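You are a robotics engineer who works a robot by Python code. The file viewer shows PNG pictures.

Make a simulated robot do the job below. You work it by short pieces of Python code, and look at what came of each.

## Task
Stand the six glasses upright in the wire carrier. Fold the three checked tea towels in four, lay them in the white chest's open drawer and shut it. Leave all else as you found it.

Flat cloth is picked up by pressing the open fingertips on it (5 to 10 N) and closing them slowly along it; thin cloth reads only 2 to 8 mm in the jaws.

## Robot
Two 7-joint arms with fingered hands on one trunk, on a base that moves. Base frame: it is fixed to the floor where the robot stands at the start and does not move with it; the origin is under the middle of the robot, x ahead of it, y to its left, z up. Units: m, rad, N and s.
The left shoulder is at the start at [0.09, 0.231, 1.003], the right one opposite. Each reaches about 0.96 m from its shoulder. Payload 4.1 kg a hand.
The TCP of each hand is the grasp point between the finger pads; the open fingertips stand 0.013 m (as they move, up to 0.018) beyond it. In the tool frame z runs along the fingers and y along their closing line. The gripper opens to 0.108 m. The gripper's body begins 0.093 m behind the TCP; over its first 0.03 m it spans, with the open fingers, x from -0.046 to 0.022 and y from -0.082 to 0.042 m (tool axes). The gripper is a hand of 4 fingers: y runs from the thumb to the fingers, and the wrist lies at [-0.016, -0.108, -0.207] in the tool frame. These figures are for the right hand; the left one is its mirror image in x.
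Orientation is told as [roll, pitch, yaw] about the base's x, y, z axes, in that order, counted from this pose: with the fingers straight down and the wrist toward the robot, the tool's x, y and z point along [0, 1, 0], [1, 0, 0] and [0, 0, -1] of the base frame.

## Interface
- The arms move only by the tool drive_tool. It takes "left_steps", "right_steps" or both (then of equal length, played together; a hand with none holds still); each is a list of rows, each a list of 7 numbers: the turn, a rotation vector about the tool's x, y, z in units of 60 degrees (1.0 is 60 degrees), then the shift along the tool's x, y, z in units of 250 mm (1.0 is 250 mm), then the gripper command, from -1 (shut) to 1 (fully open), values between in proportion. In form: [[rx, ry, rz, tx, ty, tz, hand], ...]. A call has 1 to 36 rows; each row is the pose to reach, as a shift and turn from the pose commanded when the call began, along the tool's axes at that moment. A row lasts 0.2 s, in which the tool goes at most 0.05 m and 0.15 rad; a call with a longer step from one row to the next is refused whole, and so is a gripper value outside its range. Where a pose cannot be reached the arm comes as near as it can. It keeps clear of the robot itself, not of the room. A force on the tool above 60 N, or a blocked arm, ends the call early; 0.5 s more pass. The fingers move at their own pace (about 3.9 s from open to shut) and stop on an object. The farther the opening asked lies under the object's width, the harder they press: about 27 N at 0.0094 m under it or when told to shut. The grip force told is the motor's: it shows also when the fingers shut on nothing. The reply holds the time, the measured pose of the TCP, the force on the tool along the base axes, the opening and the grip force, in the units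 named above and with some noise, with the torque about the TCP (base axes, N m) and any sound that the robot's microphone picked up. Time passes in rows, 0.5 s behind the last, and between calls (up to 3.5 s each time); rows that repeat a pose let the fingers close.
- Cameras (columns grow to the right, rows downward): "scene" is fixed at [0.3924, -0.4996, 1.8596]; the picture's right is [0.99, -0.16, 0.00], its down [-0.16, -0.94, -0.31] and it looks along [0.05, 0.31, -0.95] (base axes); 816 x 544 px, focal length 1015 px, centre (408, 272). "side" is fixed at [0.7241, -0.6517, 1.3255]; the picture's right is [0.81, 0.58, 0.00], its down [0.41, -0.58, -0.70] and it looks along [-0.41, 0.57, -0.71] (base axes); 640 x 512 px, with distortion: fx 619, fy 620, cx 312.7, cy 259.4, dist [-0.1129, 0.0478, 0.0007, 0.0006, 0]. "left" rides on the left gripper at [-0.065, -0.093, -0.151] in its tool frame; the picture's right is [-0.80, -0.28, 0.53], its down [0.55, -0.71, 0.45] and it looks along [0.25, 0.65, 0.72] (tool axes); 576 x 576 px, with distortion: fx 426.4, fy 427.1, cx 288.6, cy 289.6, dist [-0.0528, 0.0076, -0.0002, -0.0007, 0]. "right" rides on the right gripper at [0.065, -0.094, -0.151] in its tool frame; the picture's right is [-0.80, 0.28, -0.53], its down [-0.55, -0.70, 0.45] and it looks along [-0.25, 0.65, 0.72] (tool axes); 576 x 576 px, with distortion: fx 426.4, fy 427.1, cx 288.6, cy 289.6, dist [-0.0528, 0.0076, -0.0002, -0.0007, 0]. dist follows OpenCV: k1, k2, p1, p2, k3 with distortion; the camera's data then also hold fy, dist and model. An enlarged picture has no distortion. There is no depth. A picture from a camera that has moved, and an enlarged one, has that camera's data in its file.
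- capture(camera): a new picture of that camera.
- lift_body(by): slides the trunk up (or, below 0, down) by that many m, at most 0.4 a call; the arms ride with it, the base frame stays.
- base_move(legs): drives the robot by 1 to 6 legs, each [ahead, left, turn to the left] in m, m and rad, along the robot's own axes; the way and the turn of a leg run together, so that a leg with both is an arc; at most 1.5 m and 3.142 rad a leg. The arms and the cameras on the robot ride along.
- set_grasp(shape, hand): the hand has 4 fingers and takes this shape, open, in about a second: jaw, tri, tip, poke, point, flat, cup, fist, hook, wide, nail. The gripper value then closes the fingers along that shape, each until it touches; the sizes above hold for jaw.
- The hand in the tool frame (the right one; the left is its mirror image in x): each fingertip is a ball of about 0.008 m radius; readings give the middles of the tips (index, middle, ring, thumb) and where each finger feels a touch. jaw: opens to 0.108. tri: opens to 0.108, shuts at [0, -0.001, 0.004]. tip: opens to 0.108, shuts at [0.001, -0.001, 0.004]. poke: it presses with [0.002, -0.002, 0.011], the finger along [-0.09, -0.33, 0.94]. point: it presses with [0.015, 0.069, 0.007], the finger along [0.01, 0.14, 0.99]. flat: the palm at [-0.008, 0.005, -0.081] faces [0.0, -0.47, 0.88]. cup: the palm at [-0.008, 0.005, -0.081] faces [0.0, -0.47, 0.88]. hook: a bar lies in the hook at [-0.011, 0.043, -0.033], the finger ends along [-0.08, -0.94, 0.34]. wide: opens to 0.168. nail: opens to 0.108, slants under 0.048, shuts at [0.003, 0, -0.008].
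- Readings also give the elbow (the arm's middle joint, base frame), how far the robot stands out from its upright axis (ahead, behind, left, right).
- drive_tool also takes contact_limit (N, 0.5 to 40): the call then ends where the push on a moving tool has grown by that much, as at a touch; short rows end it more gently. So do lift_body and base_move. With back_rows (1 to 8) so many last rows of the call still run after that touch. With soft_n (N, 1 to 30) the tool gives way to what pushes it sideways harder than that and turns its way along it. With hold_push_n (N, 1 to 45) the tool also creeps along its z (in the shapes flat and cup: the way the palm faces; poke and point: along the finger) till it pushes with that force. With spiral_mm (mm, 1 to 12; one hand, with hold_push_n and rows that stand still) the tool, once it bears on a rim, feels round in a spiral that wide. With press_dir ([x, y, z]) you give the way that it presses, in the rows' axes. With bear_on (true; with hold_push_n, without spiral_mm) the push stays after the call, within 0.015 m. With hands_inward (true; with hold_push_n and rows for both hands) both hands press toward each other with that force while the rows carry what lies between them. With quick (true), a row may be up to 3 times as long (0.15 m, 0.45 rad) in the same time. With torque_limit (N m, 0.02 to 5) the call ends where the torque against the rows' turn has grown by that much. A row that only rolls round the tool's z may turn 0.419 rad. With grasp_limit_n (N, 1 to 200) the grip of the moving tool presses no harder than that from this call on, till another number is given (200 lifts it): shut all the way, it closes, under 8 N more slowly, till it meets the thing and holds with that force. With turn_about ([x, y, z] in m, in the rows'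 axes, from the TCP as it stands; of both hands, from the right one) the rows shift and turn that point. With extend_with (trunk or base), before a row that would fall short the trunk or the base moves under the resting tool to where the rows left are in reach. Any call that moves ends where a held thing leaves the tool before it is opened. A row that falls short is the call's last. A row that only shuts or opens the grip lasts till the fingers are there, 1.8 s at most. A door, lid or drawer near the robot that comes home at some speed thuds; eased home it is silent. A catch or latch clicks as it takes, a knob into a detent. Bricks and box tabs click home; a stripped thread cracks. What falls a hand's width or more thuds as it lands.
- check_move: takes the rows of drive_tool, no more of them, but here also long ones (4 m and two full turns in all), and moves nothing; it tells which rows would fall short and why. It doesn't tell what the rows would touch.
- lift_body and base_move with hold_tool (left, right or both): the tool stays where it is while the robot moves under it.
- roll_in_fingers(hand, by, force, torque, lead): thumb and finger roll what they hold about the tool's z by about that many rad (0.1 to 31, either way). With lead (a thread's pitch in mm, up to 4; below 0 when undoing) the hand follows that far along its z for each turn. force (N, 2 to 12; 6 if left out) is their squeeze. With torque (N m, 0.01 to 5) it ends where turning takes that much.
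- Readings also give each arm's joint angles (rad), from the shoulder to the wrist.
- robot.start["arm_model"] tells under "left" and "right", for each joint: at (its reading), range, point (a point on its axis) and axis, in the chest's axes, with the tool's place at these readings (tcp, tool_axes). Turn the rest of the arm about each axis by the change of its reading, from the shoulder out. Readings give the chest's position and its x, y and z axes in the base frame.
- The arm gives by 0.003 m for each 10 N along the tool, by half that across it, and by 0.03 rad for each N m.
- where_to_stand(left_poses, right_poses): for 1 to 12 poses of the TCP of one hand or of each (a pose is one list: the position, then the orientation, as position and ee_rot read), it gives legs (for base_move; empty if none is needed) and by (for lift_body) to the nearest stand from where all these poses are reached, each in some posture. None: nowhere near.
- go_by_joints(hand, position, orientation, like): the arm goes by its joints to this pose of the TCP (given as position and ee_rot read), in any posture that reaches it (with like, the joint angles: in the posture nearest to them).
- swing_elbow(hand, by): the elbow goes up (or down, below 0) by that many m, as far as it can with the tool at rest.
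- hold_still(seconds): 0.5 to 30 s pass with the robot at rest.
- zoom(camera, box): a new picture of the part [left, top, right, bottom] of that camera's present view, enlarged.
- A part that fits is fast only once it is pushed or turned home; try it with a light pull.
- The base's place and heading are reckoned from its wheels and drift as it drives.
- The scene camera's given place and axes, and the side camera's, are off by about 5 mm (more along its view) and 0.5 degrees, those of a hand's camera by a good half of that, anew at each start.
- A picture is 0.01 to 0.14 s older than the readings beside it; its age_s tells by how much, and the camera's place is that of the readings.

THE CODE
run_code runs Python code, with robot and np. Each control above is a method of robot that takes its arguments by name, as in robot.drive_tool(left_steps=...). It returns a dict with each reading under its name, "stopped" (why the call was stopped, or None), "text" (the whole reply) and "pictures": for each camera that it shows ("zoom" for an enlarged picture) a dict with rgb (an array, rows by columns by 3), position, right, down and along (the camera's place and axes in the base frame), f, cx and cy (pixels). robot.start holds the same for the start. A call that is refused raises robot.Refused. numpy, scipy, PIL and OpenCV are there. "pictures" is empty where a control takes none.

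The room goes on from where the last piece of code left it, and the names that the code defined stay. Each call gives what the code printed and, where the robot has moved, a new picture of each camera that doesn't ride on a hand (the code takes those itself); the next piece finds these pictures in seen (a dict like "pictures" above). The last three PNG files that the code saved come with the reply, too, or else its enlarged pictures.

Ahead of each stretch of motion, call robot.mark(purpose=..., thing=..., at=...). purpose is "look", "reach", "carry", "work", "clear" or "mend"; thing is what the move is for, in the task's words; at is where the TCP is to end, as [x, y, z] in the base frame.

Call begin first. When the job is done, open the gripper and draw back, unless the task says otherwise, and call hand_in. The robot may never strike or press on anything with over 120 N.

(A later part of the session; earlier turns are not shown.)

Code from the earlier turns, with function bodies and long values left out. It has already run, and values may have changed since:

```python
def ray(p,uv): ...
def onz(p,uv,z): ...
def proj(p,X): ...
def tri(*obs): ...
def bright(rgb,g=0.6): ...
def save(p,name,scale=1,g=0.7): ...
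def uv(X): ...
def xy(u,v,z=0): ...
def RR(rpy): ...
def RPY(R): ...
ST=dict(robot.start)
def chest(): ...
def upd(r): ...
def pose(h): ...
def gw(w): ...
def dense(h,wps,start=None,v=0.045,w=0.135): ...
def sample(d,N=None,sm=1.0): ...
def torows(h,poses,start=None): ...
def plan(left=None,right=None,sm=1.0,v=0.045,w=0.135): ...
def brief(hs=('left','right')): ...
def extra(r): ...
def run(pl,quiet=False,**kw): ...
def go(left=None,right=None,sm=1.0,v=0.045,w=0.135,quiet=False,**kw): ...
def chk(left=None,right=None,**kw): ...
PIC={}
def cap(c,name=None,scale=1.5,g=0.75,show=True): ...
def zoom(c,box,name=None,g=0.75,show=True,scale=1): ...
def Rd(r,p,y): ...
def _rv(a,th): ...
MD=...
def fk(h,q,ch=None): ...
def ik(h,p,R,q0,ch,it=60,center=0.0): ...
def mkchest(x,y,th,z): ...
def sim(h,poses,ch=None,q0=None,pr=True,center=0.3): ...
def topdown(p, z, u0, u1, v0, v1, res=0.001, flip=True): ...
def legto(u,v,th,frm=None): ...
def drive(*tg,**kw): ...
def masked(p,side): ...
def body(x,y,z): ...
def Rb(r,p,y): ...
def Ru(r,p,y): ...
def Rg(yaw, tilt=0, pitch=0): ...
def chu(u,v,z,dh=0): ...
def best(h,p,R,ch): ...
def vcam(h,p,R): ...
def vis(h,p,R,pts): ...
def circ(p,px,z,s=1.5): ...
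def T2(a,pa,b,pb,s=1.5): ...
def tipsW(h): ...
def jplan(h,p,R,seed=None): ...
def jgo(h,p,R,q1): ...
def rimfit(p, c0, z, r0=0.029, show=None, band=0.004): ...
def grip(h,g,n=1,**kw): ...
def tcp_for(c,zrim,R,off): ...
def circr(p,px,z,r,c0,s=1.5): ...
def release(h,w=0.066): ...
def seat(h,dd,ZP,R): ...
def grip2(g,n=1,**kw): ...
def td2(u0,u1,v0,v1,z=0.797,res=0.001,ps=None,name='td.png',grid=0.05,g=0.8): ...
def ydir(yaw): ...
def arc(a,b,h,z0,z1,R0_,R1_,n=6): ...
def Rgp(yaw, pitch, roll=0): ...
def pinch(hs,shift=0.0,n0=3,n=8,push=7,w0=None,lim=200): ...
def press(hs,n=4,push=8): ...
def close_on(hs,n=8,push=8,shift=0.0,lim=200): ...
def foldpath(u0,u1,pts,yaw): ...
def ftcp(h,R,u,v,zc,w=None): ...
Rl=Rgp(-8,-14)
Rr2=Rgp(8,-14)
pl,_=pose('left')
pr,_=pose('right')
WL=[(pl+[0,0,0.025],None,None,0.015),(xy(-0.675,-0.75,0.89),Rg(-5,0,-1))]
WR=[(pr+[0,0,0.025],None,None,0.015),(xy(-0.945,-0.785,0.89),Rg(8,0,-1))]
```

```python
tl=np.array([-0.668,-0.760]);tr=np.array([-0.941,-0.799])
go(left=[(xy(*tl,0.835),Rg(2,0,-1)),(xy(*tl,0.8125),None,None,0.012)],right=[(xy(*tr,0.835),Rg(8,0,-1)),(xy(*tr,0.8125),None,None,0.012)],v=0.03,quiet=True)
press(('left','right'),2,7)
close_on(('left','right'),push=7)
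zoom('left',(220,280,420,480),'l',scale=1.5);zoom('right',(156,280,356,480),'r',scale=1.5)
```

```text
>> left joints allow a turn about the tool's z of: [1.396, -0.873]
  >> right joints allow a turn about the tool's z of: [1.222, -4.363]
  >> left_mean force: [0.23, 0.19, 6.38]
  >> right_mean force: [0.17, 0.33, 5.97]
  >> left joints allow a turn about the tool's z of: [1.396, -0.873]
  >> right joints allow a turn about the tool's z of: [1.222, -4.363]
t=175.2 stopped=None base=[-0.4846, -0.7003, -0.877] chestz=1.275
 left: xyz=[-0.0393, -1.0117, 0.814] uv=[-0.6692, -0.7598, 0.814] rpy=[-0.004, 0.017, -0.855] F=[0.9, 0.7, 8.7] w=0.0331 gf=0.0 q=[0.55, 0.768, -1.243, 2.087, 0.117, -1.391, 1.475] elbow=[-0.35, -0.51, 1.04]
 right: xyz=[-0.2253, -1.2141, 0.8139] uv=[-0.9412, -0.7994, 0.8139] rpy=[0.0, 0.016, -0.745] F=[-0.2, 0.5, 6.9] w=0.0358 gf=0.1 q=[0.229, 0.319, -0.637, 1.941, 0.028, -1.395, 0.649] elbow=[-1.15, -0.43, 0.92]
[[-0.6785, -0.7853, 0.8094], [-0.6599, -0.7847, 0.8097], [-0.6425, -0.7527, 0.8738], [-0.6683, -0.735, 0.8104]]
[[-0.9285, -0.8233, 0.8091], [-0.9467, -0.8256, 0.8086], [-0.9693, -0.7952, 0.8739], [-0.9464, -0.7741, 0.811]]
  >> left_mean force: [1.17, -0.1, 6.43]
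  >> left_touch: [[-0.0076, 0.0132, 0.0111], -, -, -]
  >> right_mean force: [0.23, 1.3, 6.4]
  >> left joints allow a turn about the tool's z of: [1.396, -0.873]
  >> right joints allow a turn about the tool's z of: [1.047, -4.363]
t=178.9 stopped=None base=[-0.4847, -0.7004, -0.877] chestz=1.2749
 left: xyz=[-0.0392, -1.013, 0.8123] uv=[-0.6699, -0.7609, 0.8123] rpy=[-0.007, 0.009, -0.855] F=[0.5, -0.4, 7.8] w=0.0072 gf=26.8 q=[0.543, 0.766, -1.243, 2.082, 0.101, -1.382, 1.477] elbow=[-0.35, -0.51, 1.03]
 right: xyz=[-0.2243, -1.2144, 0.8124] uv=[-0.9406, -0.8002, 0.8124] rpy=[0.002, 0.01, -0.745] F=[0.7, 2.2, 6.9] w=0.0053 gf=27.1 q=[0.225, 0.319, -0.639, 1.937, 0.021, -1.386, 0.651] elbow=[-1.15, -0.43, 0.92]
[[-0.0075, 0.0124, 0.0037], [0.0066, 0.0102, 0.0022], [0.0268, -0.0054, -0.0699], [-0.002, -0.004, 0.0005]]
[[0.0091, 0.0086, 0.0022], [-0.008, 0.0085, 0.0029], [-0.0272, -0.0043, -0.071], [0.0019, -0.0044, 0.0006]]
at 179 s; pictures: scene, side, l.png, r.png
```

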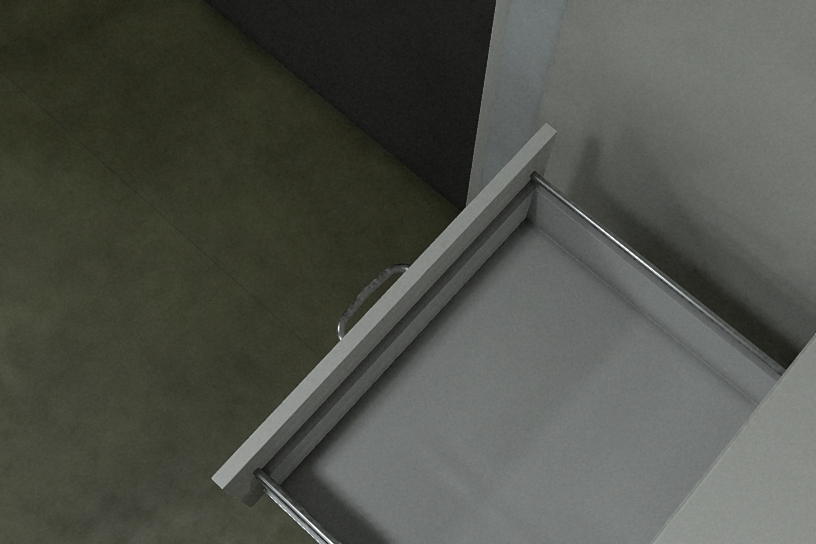

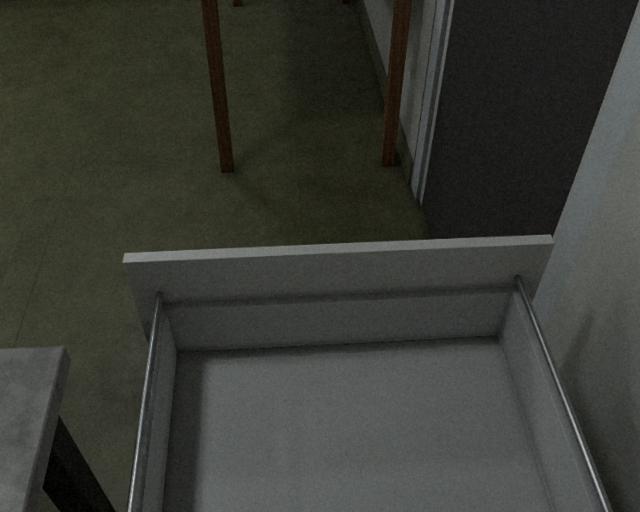

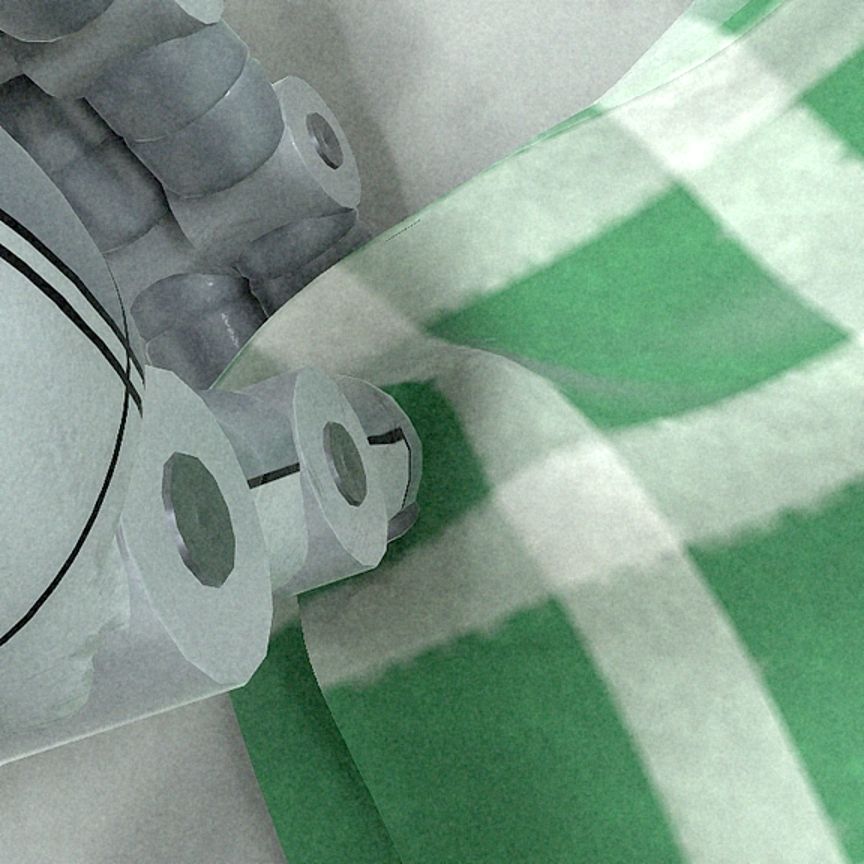

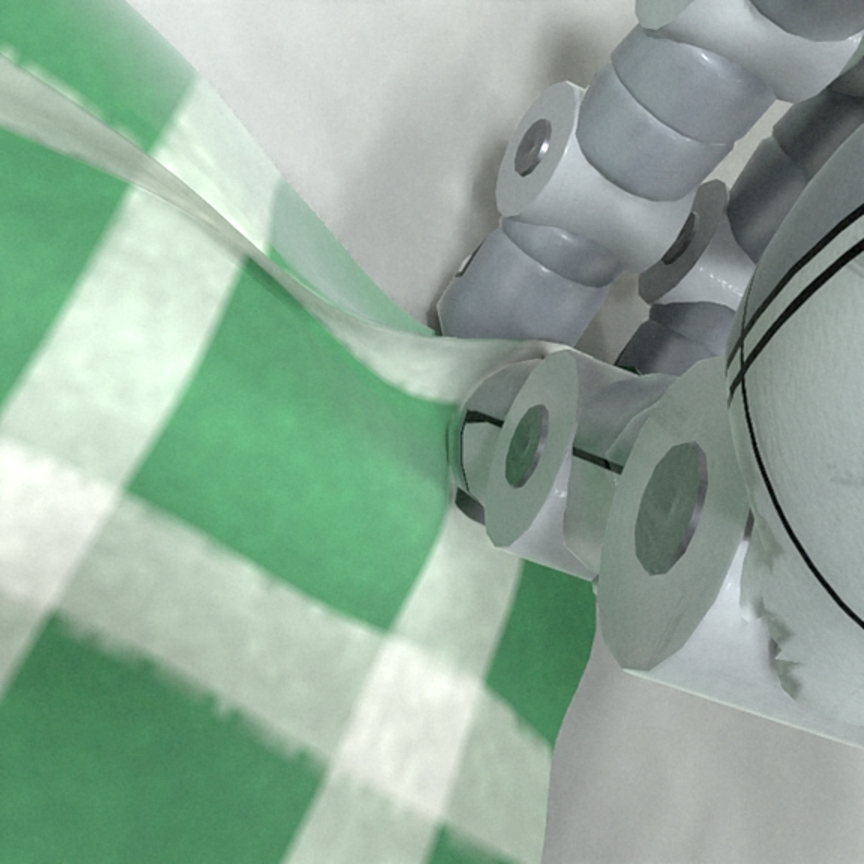

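```python
pl,_=pose('left');pr,_=pose('right')
WL=[(pl+[0,0,0.04],None,None,0.02),(xy(-0.67,-0.77,1.075),Rg(-6,0,5),None,0.04)];WR=[(pr+[0,0,0.04],None,None,0.02),(xy(-0.943,-0.77,1.075),Rg(6,0,5),None,0.04)]
r=chk(left=WL,right=WR)
if 'would fall short' not in r['text']:
    go(left=WL,right=WR);cap('left','l');cap('right','r')
```

```text
rows 9 every row is in reach
left fingertips at the last pose, as now bent (base frame): [[-0.033, -1.035, 1.069], [-0.021, -1.025, 1.07], [-0.016, -0.997, 1.143], [-0.037, -1.018, 1.071]]
right fingertips at the last pose, as now bent (base frame): [[-0.232, -1.192, 1.07], [-0.249, -1.204, 1.07], [-0.272, -1.203, 1.142], [-0.246, -1.188, 1.071]]
  >> left joints allow a turn about the tool's z of: [4.538, -1.222]
  >> right joints allow a turn about the tool's z of: [1.222, -4.538]
t=181.5 stopped=None base=[-0.4847, -0.7004, -0.877] chestz=1.2752
 left: xyz=[-0.0332, -1.0209, 1.0719] uv=[-0.6702, -0.7708, 1.0719] rpy=[0.005, -0.082, -0.993] F=[-1.0, -0.5, -1.2] w=0.006 gf=27.2 q=[0.89, 0.935, -0.951, 2.512, 0.6, -1.71, 1.386] elbow=[-0.32, -0.58, 1.16]
 right: xyz=[-0.245, -1.1925, 1.072] uv=[-0.9428, -0.7702, 1.072] rpy=[-0.007, -0.08, -0.787] F=[-0.3, -0.7, 0.0] w=0.0014 gf=27.1 q=[0.674, 0.56, -0.661, 2.47, 0.4, -2.019, 1.052] elbow=[-1.21, -0.58, 1.04]
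at 183 s; pictures: scene, side, l.png, r.png
```

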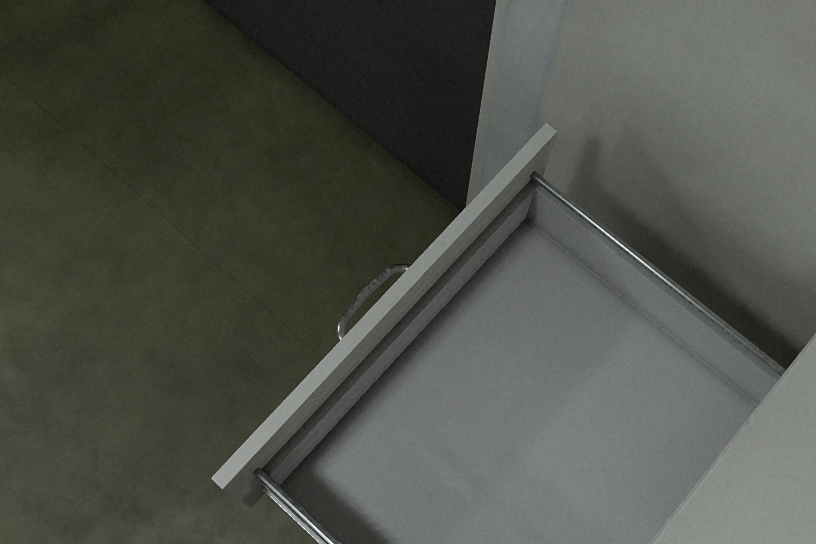

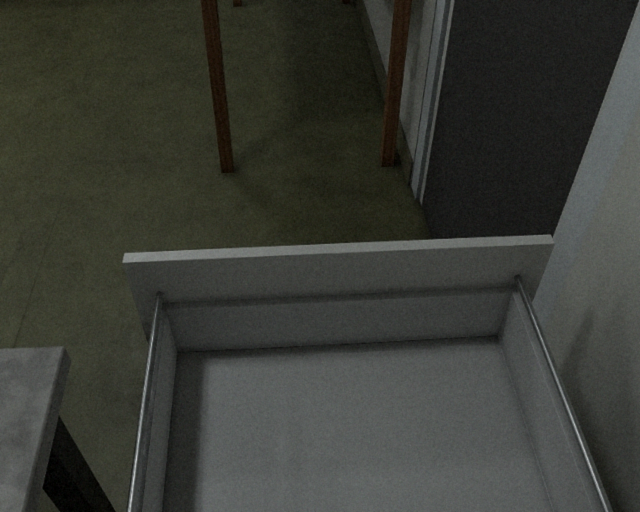

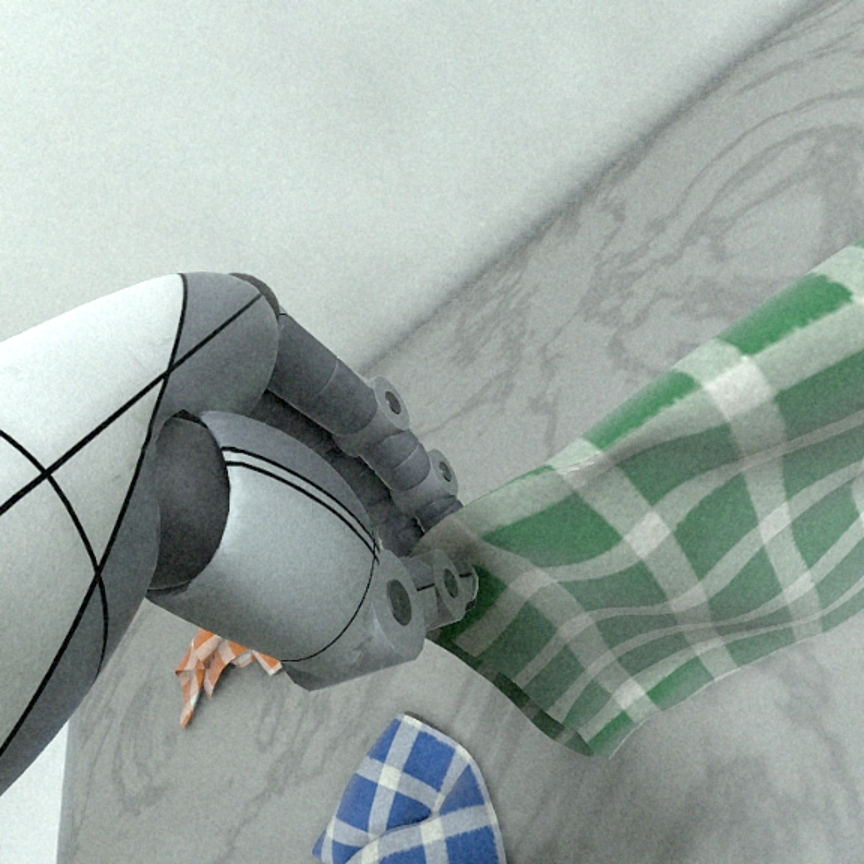

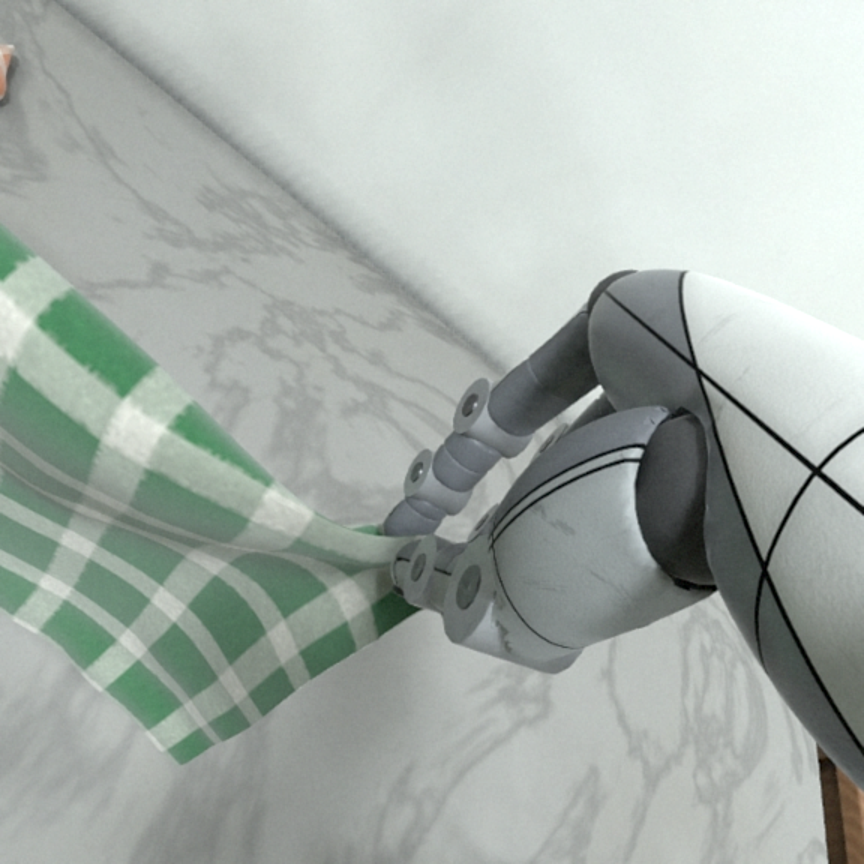

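```python
def pair(c,z,ang,half,toe=6,pitch=0,v=None,g=None):
    """both hands side by side; ang: heading of their y axes rel. to facing the table"""
    x=ydir(ang+90);c=np.array(c,float)
    return (xy(*(c+half*x),z),Rg(ang-toe,0,pitch),g,v),(xy(*(c-half*x),z),Rg(ang+toe,0,pitch),g,v)
def pairs(lst): 
    return [a for a,b in lst],[b for a,b in lst]
A=42;d=ydir(A);c0=np.array([-0.915,-0.735]);H=0.1362
WL,WR=pairs([pair(c0,1.06,A,H),pair(c0+0.07*d,1.005,A,H,v=0.028),pair(c0+0.17*d,0.895,A,H,v=0.028),pair(c0+0.25*d,0.822,A,H,v=0.025)])
print([uv(w[0]).round(3) for w in WL],[uv(w[0]).round(3) for w in WR])
r=chk(left=WL,right=WR)
pl=plan(left=WL,right=WR);sim('left',pl['left']);sim('right',pl['right'])
ce=c0+0.25*d
for cc in (ce-0.108*d,):
    for z in (0.812,1.0):
        a,b=pair(cc,z,A-90,0.092,toe=15);print(uv(a[0]),uv(b[0]),best('left',a[0],a[1],chest())[:2],best('right',b[0],b[1],chest())[:2])
```

```text
[array([-0.814, -0.644,  1.06 ]), array([-0.767, -0.696,  1.005]), array([-0.7  , -0.77 ,  0.895]), array([-0.647, -0.83 ,  0.822])] [array([-1.016, -0.826,  1.06 ]), array([-0.969, -0.878,  1.005]), array([-0.902, -0.952,  0.895]), array([-0.849, -1.012,  0.822])]
rows 20 left hand would fall short: row 2, 3, 4, 5, 6, 7, 8, 9 (row 2: joint 4, 6 at its end (1 is at the shoulder); short by 0.022 m and 0.087 rad; another posture of the arm reaches the last pose; with extend_with the robot looks for a place from which the rows are in reach)
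left fingertips at the last pose, as now bent (base frame): [[0.032, -1.062, 0.818], [0.034, -1.047, 0.819], [0.025, -1.024, 0.893], [0.017, -1.052, 0.821]]
right fingertips at the last pose, as now bent (base frame): [[-0.008, -1.312, 0.818], [-0.018, -1.335, 0.822], [-0.025, -1.347, 0.894], [-0.02, -1.318, 0.822]]
left maxerr 0.0398 minmargin 0.00 endmargin 0.34 q [ 0.8   0.68 -1.36  1.89  0.34 -1.67  2.03] elbow uv [-0.39 -0.59  1.08] max u elbow -0.32
right maxerr 0.0000 minmargin 0.02 endmargin 0.79 q [ 1.    0.39 -1.09  1.07  1.1  -0.75 -0.02] elbow uv [-1.11 -0.66  1.1 ] max u elbow -1.11
[-0.7584 -0.9089  0.812 ] [-0.8815 -0.7722  0.812 ] (np.float64(1.0200749459437817), array([ 0.9661,  0.6245, -1.2871,  1.4932,  1.1833, -0.6779, -0.0694])) (np.float64(0.18567638114570695), array([ 0.3369,  0.1576, -0.8868,  1.7808, -0.298 , -1.8215,  1.4594]))
[-0.7584 -0.9089  1.    ] [-0.8815 -0.7722  1.    ] (np.float64(0.7548564874282004), array([ 1.0519,  0.7249, -0.9738,  1.7584,  1.2547, -1.0659,  0.0296])) (np.float64(0.2198408995095198), array([ 1.5465,  0.6896, -1.7222,  2.2934,  0.9787, -1.7231,  2.5695]))
at 183 s; pictures: scene, side
```

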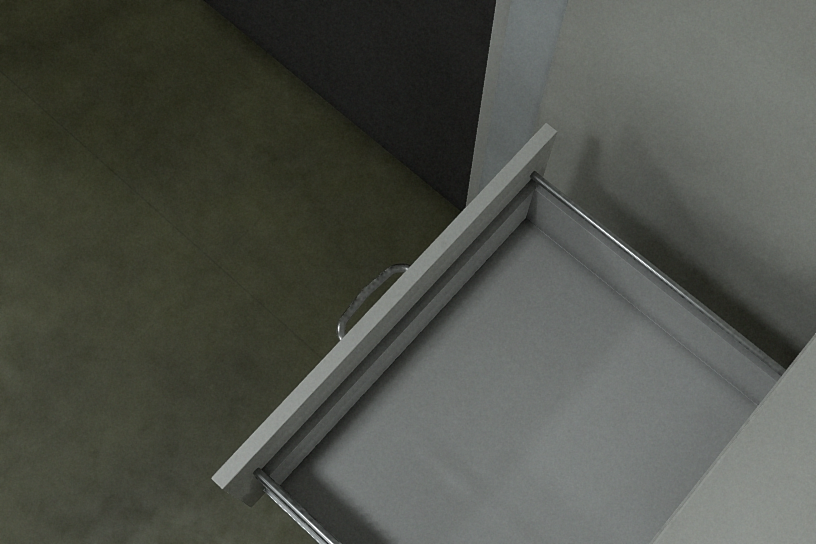

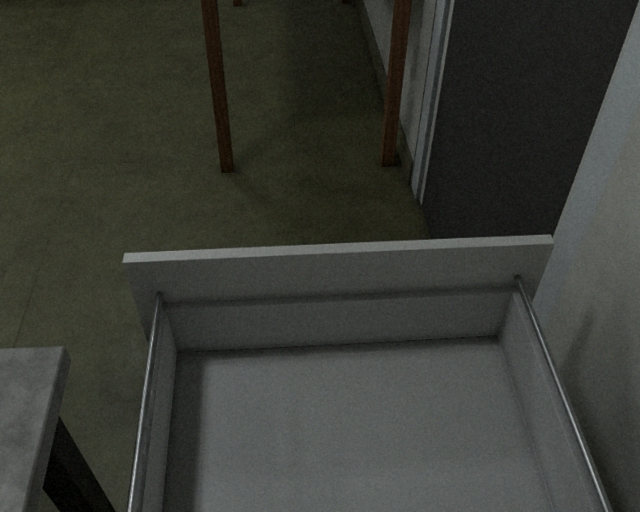

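```python
import io,contextlib
def qchk(left=None,right=None,**kw):
    with contextlib.redirect_stdout(io.StringIO()): r=chk(left,right,**kw)
    t=r['text'];ok='would fall short' not in t
    return ok,' | '.join(l[:170] for l in t.split('\n') if 'fall short' in l)
for A,c0,p0 in [(40,(-0.90,-0.78),25),(35,(-0.89,-0.78),25),(35,(-0.88,-0.79),35),(40,(-0.88,-0.79),35),(30,(-0.87,-0.78),25)]:
    d=ydir(A);c0=np.array(c0)
    WL,WR=pairs([pair(c0,1.055,A,H,toe=10,pitch=p0),pair(c0+0.07*d,1.0,A,H,10,p0,v=0.028),pair(c0+0.16*d,0.895,A,H,10,20,v=0.028),pair(c0+0.235*d,0.824,A,H,10,15,v=0.025)])
    print(A,c0,p0,qchk(WL,WR))
```

```text
40 [-0.9  -0.78] 25 (False, 'left hand would fall short: row 2, 3, 4, 5, 6, 7, 8 (row 2: joint 4, 6 at its end (1 is at the shoulder); short by 0.009 m and 0.035 rad; another posture of the arm reach')
35 [-0.89 -0.78] 25 (False, 'left hand would fall short: row 2, 3, 4, 5, 6, 7 (row 2: joint 4, 6 at its end (1 is at the shoulder); short by 0.009 m and 0.035 rad; another posture of the arm reaches ')
35 [-0.88 -0.79] 35 (False, 'left hand would fall short: row 3, 4, 5, 6, 7, 8, 9 (row 3: joint 4, 6 at its end (1 is at the shoulder); short by 0.02 m and 0.122 rad; another posture of the arm reache')
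40 [-0.88 -0.79] 35 (False, 'left hand would fall short: row 2, 3, 4, 5, 6, 7, 8, 9, 10, 11 (row 2: joint 4, 6 at its end (1 is at the shoulder); short by 0.004 m and 0.017 rad; another posture of th')
30 [-0.87 -0.78] 25 (False, 'left hand would fall short: row 2, 3, 4, 5, 6, 7 (row 2: joint 4, 6 at its end (1 is at the shoulder); short by 0.007 m and 0.035 rad; another posture of the arm reaches ')
at 183 s; pictures: scene, side
```

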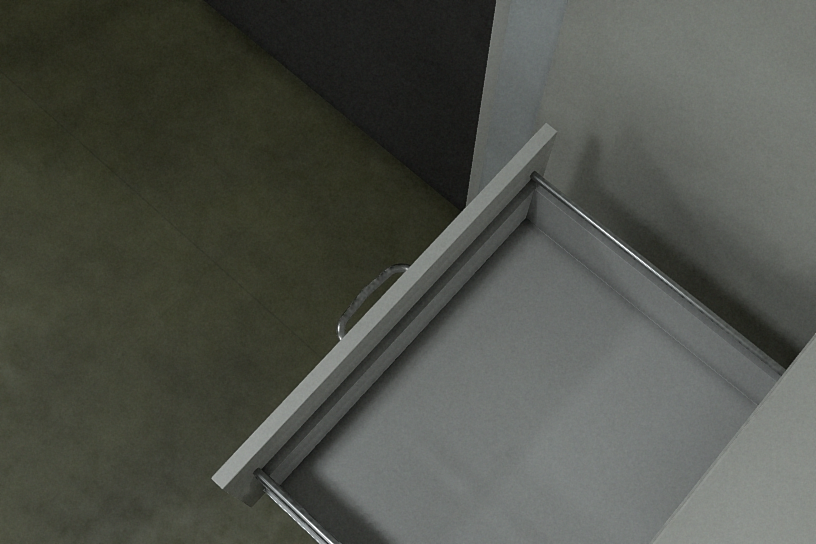

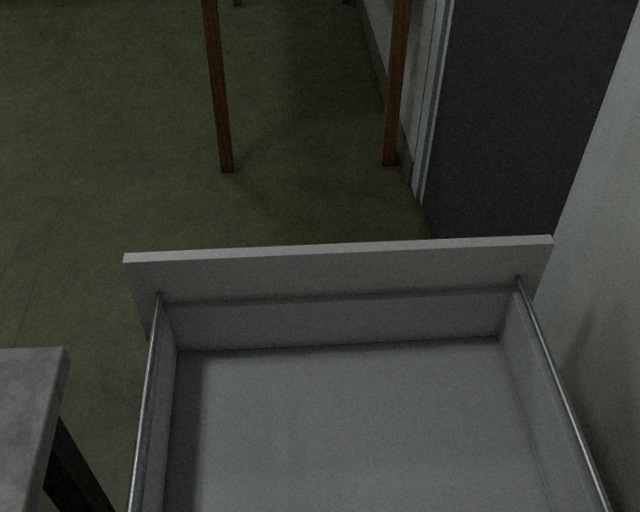

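```python
def swivel(h,p,R,ch,q0,steps=np.arange(-0.6,1.21,0.15)):
    """walk the self-motion; list (elbow z, margin, q)"""
    out=[];m=MD[h]
    for sgn in (1,-1):
        q,e,mg,pts=ik(h,p,R,q0,ch);prev=None
        for k in range(14):
            t,TR,pts,axs=fk(h,q,ch);J=np.vstack([np.cross(axs,t-pts).T,axs.T]);n=np.linalg.svd(J)[2][-1]
            if prev is None:
                dz=fk(h,q+0.01*n,ch)[2][3][2]-pts[3][2];n=n*np.sign(dz)*sgn
            elif n@prev<0:n=-n
            prev=n;q,e,mg,pts=ik(h,p,R,q+0.2*n,ch)
            if e>0.003:break
            out.append((round(pts[3][2],2),round(mg,2),q.round(2),uv(pts[3]).round(2)))
    return sorted(out,key=lambda a:a[0])
for h in ('left','right'):
    p,R=pose(h);print(h)
    for a in swivel(h,p,R,chest(),ST[h+'_joint angles'])[::2]: print('  ',a)
A=40;d=ydir(A);c0=np.array((-0.90,-0.78))
a,b=pair(c0,1.055,A,H,toe=10,pitch=5)
print('start L')
for x in swivel('left',a[0],a[1],chest(),[1.6,0.9,-1.7,2.3,0.9,-1.7,2.5])[::2]: print('  ',x)
```

```text
left
   (np.float64(1.02), np.float64(0.0), array([ 0.63,  0.53, -0.59,  2.46,  0.39, -2.01,  0.95]), array([-0.42, -0.56,  1.02]))
   (np.float64(1.02), np.float64(0.0), array([ 0.63,  0.53, -0.59,  2.46,  0.39, -2.01,  0.95]), array([-0.42, -0.56,  1.02]))
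   (np.float64(1.02), np.float64(0.0), array([ 0.63,  0.53, -0.59,  2.46,  0.39, -2.01,  0.95]), array([-0.42, -0.56,  1.02]))
   (np.float64(1.02), np.float64(0.0), array([ 0.63,  0.53, -0.59,  2.46,  0.39, -2.01,  0.95]), array([-0.42, -0.56,  1.02]))
   (np.float64(1.02), np.float64(0.0), array([ 0.63,  0.53, -0.59,  2.46,  0.39, -2.01,  0.95]), array([-0.42, -0.56,  1.02]))
   (np.float64(1.03), np.float64(0.01), array([ 0.64,  0.55, -0.6 ,  2.46,  0.4 , -2.  ,  0.97]), array([-0.42, -0.56,  1.03]))
   (np.float64(1.09), np.float64(0.03), array([ 0.74,  0.75, -0.76,  2.48,  0.52, -1.86,  1.19]), array([-0.36, -0.58,  1.09]))
   (np.float64(1.2), np.float64(0.0), array([ 0.98,  1.  , -1.07,  2.51,  0.62, -1.63,  1.47]), array([-0.31, -0.59,  1.2 ]))
   (np.float64(1.26), np.float64(0.0), array([ 1.18,  1.1 , -1.32,  2.51,  0.63, -1.49,  1.62]), array([-0.3 , -0.6 ,  1.26]))
right
   (np.float64(1.04), np.float64(0.0), array([ 0.67,  0.57, -0.66,  2.46,  0.4 , -2.01,  1.05]), array([-1.21, -0.58,  1.04]))
   (np.float64(1.04), np.float64(0.0), array([ 0.67,  0.57, -0.66,  2.46,  0.4 , -2.01,  1.05]), array([-1.21, -0.58,  1.04]))
   (np.float64(1.04), np.float64(0.0), array([ 0.67,  0.57, -0.66,  2.46,  0.4 , -2.01,  1.05]), array([-1.21, -0.58,  1.04]))
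   (np.float64(1.04), np.float64(0.0), array([ 0.67,  0.57, -0.66,  2.46,  0.4 , -2.01,  1.05]), array([-1.21, -0.58,  1.04]))
   (np.float64(1.04), np.float64(0.0), array([ 0.67,  0.57, -0.66,  2.46,  0.4 , -2.01,  1.05]), array([-1.21, -0.58,  1.04]))
   (np.float64(1.04), np.float64(0.0), array([ 0.67,  0.57, -0.66,  2.46,  0.4 , -2.01,  1.05]), array([-1.21, -0.58,  1.04]))
   (np.float64(1.04), np.float64(0.0), array([ 0.67,  0.57, -0.66,  2.46,  0.4 , -2.01,  1.05]), array([-1.21, -0.58,  1.04]))
   (np.float64(1.07), np.float64(0.04), array([ 0.72,  0.67, -0.73,  2.48,  0.47, -1.94,  1.17]), array([-1.24, -0.59,  1.07]))
   (np.float64(1.14), np.float64(0.01), array([ 0.86,  0.85, -0.91,  2.5 ,  0.57, -1.8 ,  1.37]), array([-1.28, -0.6 ,  1.14]))
   (np.float64(1.21), np.float64(0.0), array([ 1.04,  0.99, -1.13,  2.51,  0.62, -1.65,  1.54]), array([-1.3 , -0.61,  1.21]))
start L
   (np.float64(1.32), np.float64(0.0), array([ 1.61,  0.51, -1.57,  2.46,  1.15, -2.01,  2.77]), array([-0.54, -0.71,  1.32]))
   (np.float64(1.32), np.float64(0.0), array([ 1.61,  0.51, -1.57,  2.46,  1.15, -2.01,  2.77]), array([-0.54, -0.71,  1.32]))
   (np.float64(1.32), np.float64(0.0), array([ 1.61,  0.51, -1.57,  2.46,  1.15, -2.01,  2.77]), array([-0.54, -0.71,  1.32]))
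   (np.float64(1.32), np.float64(0.0), array([ 1.61,  0.51, -1.57,  2.46,  1.15, -2.01,  2.77]), array([-0.54, -0.71,  1.32]))
   (np.float64(1.32), np.float64(0.0), array([ 1.61,  0.51, -1.57,  2.46,  1.15, -2.01,  2.77]), array([-0.54, -0.71,  1.32]))
   (np.float64(1.32), np.float64(0.0), array([ 1.61,  0.51, -1.57,  2.46,  1.15, -2.01,  2.77]), array([-0.54, -0.71,  1.32]))
   (np.float64(1.32), np.float64(0.0), array([ 1.61,  0.51, -1.57,  2.46,  1.15, -2.01,  2.77]), array([-0.54, -0.71,  1.32]))
   (np.float64(1.38), np.float64(0.05), array([ 1.76,  0.51, -1.7 ,  2.46,  1.2 , -1.84,  2.83]), array([-0.55, -0.7 ,  1.38]))
   (np.float64(1.46), np.float64(0.05), array([ 1.99,  0.47, -1.88,  2.46,  1.24, -1.59,  2.91]), array([-0.59, -0.68,  1.46]))
   (np.float64(1.52), np.float64(0.02), array([ 2.21,  0.39, -2.06,  2.46,  1.26, -1.33,  2.98]), array([-0.64, -0.64,  1.52]))
   (np.float64(1.53), np.float64(0.0), array([ 2.28,  0.36, -2.11,  2.46,  1.27, -1.24,  3.  ]), array([-0.66, -0.63,  1.53]))
   (np.float64(1.54), np.float64(0.0), array([ 2.28,  0.36, -2.11,  2.46,  1.27, -1.23,  3.  ]), array([-0.66, -0.63,  1.54]))
   (np.float64(1.54), np.float64(0.0), array([ 2.28,  0.36, -2.11,  2.46,  1.27, -1.23,  3.  ]), array([-0.66, -0.63,  1.54]))
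   (np.float64(1.54), np.float64(0.0), array([ 2.28,  0.36, -2.11,  2.46,  1.27, -1.23,  3.  ]), array([-0.66, -0.63,  1.54]))
at 183 s; pictures: none, as the robot has not moved
```

```python
r=upd(robot.swing_elbow(hand='right',by=0.14));extra(r);brief(('right',))
c0=np.array([-0.8065,-0.77]);d=ydir(0)
WL,WR=pairs([pair(c0+0.012*d,1.045,0,H,6,5,v=0.03),pair(c0+0.075*d,0.995,0,H,6,5,v=0.028),pair(c0+0.165*d,0.895,0,H,6,5,v=0.028),pair(c0+0.235*d,0.822,0,H,6,5,v=0.022)])
ok,t=qchk(WL,WR);print(ok,t)
o=sim('right',plan(left=WL,right=WR)['right'],center=0);print(np.array([uv(a[3][3]) for a in o])[::3].round(2))
if ok:
    go(left=WL,right=WR);cap('left','l');cap('right','r')
```

```text
t=184.3 stopped=None base=[-0.4846, -0.7003, -0.877] chestz=1.2739
 right: xyz=[-0.2448, -1.1925, 1.0723] uv=[-0.9427, -0.7703, 1.0723] rpy=[-0.002, -0.086, -0.787] F=[1.1, 0.3, 0.7] w=0.0017 gf=26.9 q=[0.951, 0.927, -1.019, 2.519, 0.599, -1.73, 1.471] elbow=[-1.3, -0.61, 1.18]
True 
right maxerr 0.0000 minmargin 0.03 endmargin 0.97 q [ 0.87  0.57 -1.2   1.35  0.37 -0.89  1.17] elbow uv [-1.19 -0.63  1.08] max u elbow -1.19
[[-1.3  -0.6   1.17]
 [-1.29 -0.6   1.14]
 [-1.27 -0.6   1.12]
 [-1.24 -0.61  1.1 ]
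 [-1.21 -0.62  1.09]]
  >> left joints allow a turn about the tool's z of: [0.698, -1.571]
  >> right joints allow a turn about the tool's z of: [1.571, -0.698]
t=187.8 stopped=None base=[-0.4846, -0.7004, -0.877] chestz=1.2751
 left: xyz=[0.1139, -1.203, 0.8226] uv=[-0.6711, -1.0049, 0.8226] rpy=[0.0, -0.086, -0.991] F=[-0.6, -0.3, -0.3] w=0.006 gf=27.1 q=[0.841, 0.567, -1.138, 1.358, 0.374, -0.897, 1.096] elbow=[-0.44, -0.61, 1.07]
 right: xyz=[-0.0975, -1.3744, 0.8215] uv=[-0.9433, -1.0044, 0.8215] rpy=[0.0, -0.084, -0.787] F=[1.4, 1.0, 0.8] w=0.0017 gf=26.9 q=[0.869, 0.576, -1.199, 1.367, 0.367, -0.906, 1.178] elbow=[-1.19, -0.62, 1.08]
at 188 s; pictures: scene, side, l.png, r.png
```

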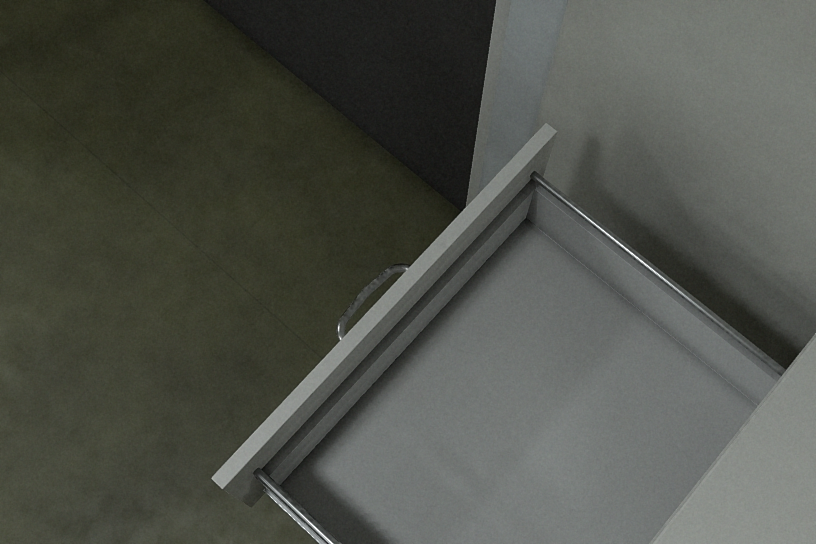

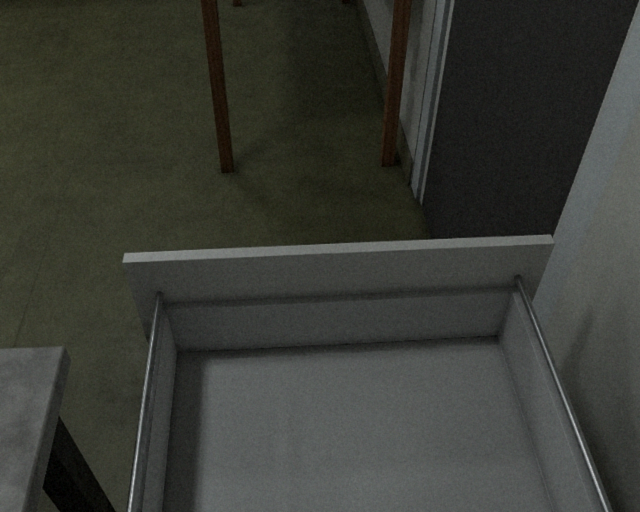

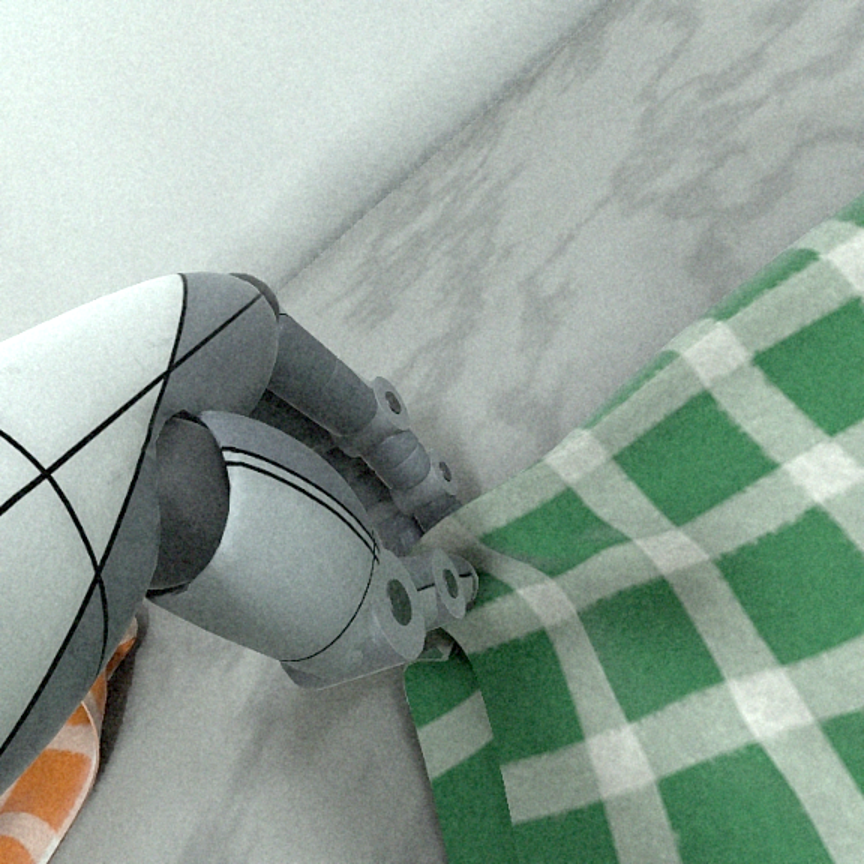

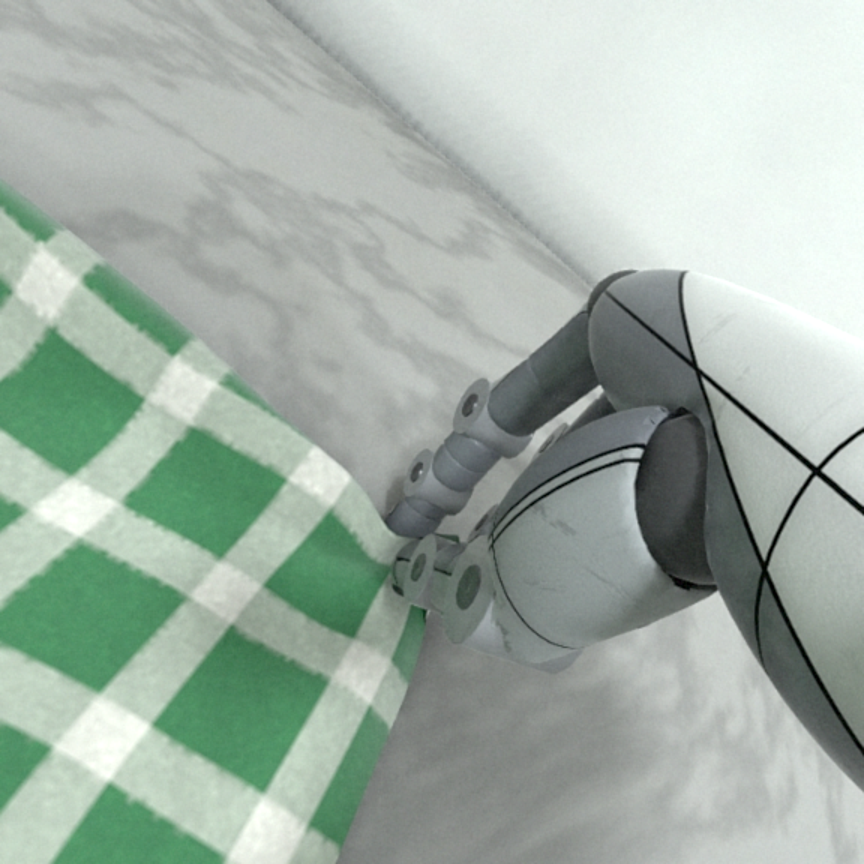

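```python
robot.mark(purpose='clear',thing='green tea towel',at=list(map(float,xy(-0.62,-0.88,1.0))))
grip2(gw(0.035),1)
pl,_=pose('left');pr,_=pose('right')
WL=[(pl+[0,0,0.05],None,None,0.025),(xy(-0.62,-0.88,1.0),Rg(-50,0,-8))];WR=[(pr+[0,0,0.05],None,None,0.025),(xy(-0.98,-0.86,1.0),Rg(40,0,-8))]
print(qchk(WL,WR));go(left=WL,right=WR);cap('left','l');cap('right','r')
td2(-1.05,-0.58,-1.1,-0.68,z=0.803,ps=[PIC['l'],PIC['r']],res=0.0007,grid=0.02)
```

```text
>> left_mean force: [-0.38, -0.39, -0.47]
  >> right_mean force: [0.87, 0.12, -0.13]
  >> left joints allow a turn about the tool's z of: [0.698, -1.571]
  >> right joints allow a turn about the tool's z of: [1.571, -0.698]
(True, '')
  >> left joints allow a turn about the tool's z of: [3.142, -2.618]
  >> right joints allow a turn about the tool's z of: [3.142, -3.491]
t=192.0 stopped=None base=[-0.4847, -0.7003, -0.877] chestz=1.2737
 left: xyz=[0.0754, -1.0735, 1.0] uv=[-0.6192, -0.8801, 1.0] rpy=[-0.002, 0.133, -1.766] F=[1.0, -0.2, -2.0] w=0.035 gf=0.0 q=[1.096, 1.072, -1.134, 1.934, 1.323, -1.0, 0.216] elbow=[-0.31, -0.59, 1.24]
 right: xyz=[-0.2178, -1.2857, 0.9994] uv=[-0.9806, -0.8596, 0.9994] rpy=[-0.007, 0.138, -0.189] F=[-0.9, -0.5, -2.8] w=0.0338 gf=0.0 q=[1.098, 1.066, -1.19, 2.063, 1.105, -1.049, 0.611] elbow=[-1.32, -0.6, 1.24]
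at 192 s; pictures: scene, side, l.png, r.png, td.png
```

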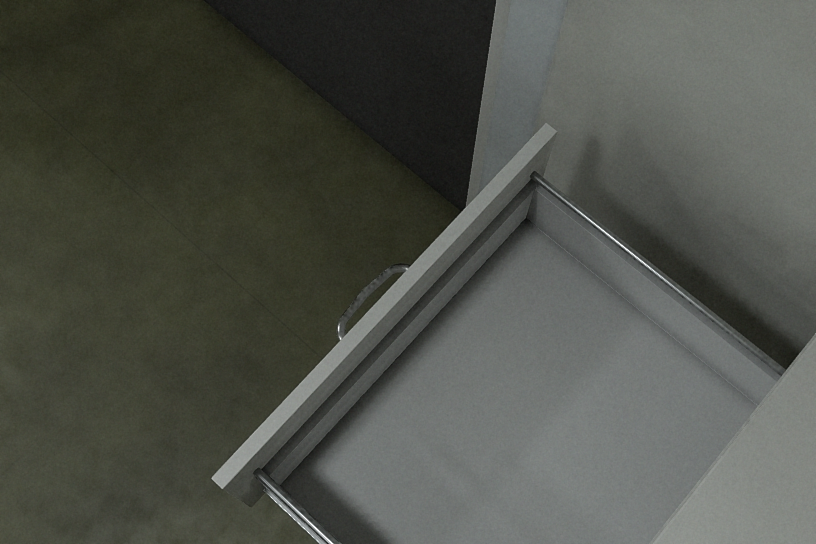

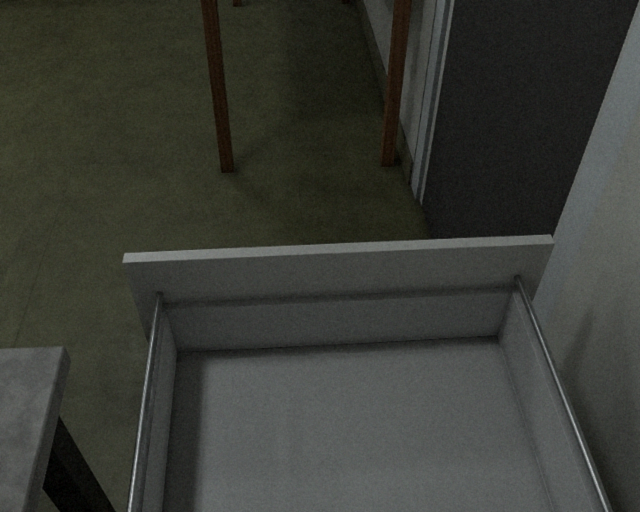

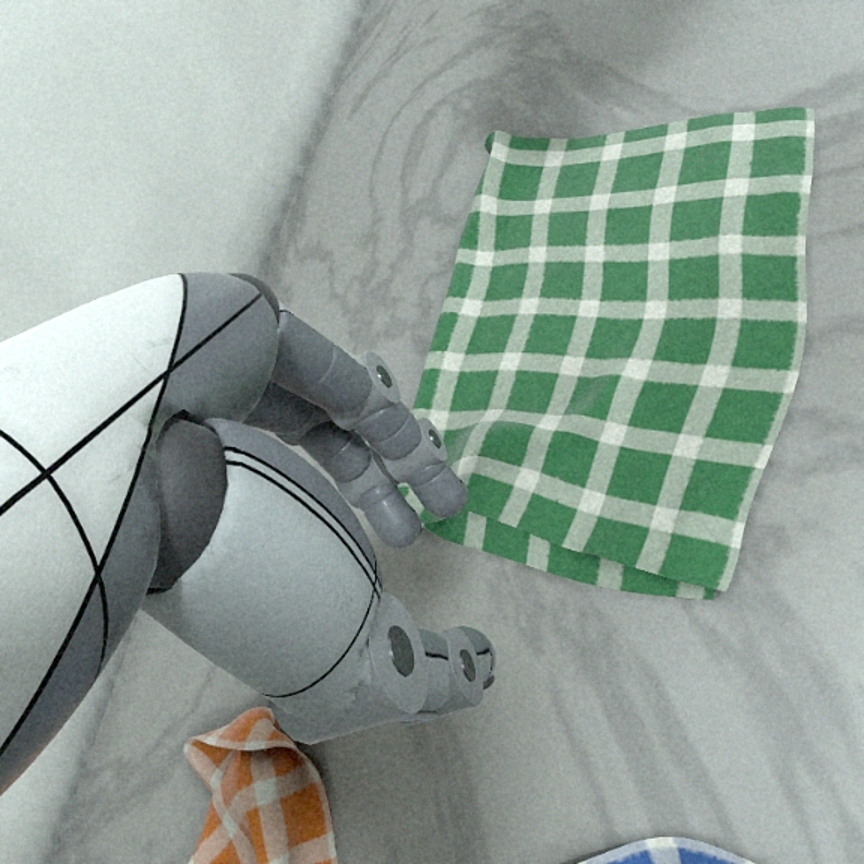

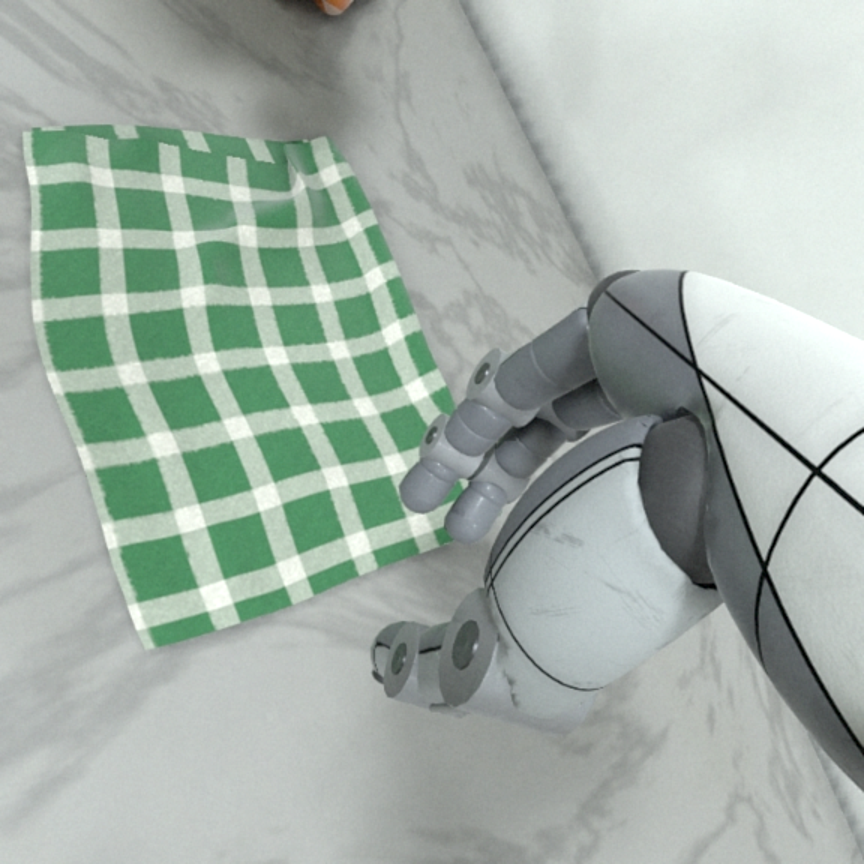

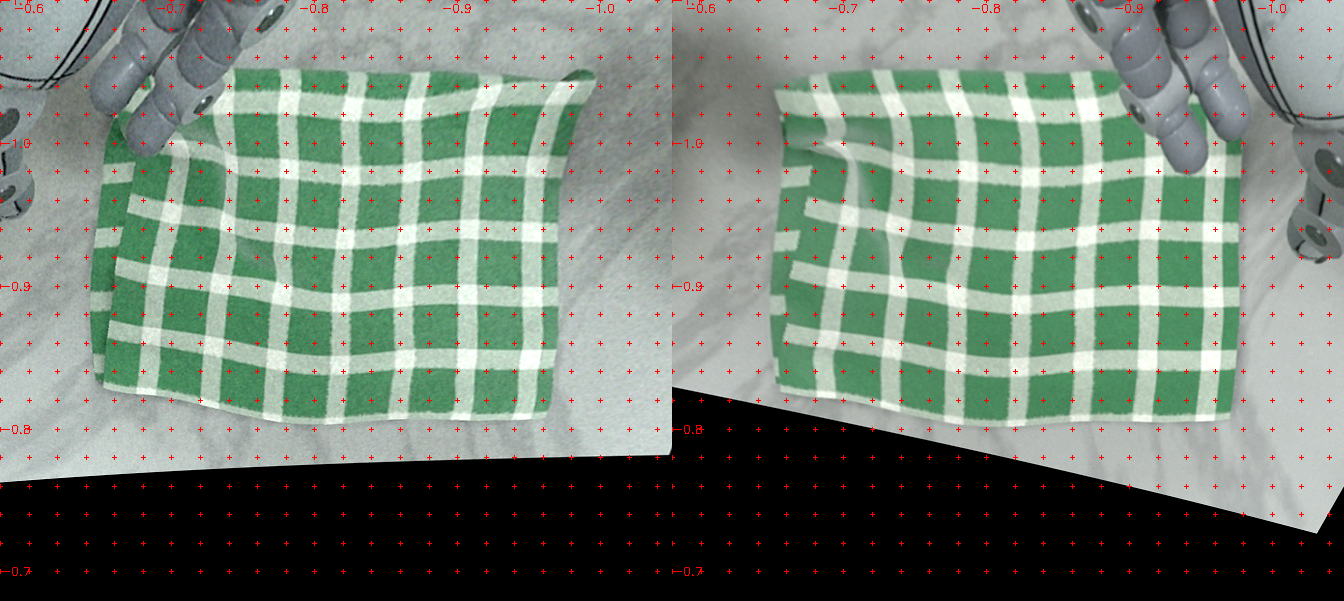

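```python
robot.mark(purpose='reach',thing='green tea towel, middle line',at=list(map(float,xy(-0.812,-1.015,0.812))))
r=upd(robot.base_move(legs=[[0.095,0,0]]));extra(r)
W1=0.04
WL=[(xy(-0.79,-1.015,0.90),Rg(-85,0,-1),gw(W1))];WR=[(xy(-0.835,-0.848,0.90),Rg(88,0,-1),gw(W1))]
print(qchk(WL+[(xy(-0.812,-1.015,0.81),),(xy(-0.812,-1.015,1.0),)],WR+[(xy(-0.812,-0.848,0.81),),(xy(-0.812,-0.848,1.0),)]))
for h,w in (('left',WL),('right',WR)): sim(h,plan(**{h:w+[(w[0][0]-[0,0,0.09],)]})[h],center=0)
```

```text
(True, '')
left maxerr 0.0000 minmargin 0.62 endmargin 0.88 q [ 1.05  0.47 -1.21  1.23  1.6  -0.87 -0.75] elbow uv [-0.49 -0.76  1.12] max u elbow -0.32
right maxerr 0.0000 minmargin 0.42 endmargin 0.61 q [ 0.94  0.74 -1.43  1.91  1.14 -0.7  -0.18] elbow uv [-1.24 -0.72  1.12] max u elbow -1.24
at 194 s; pictures: scene, side
```

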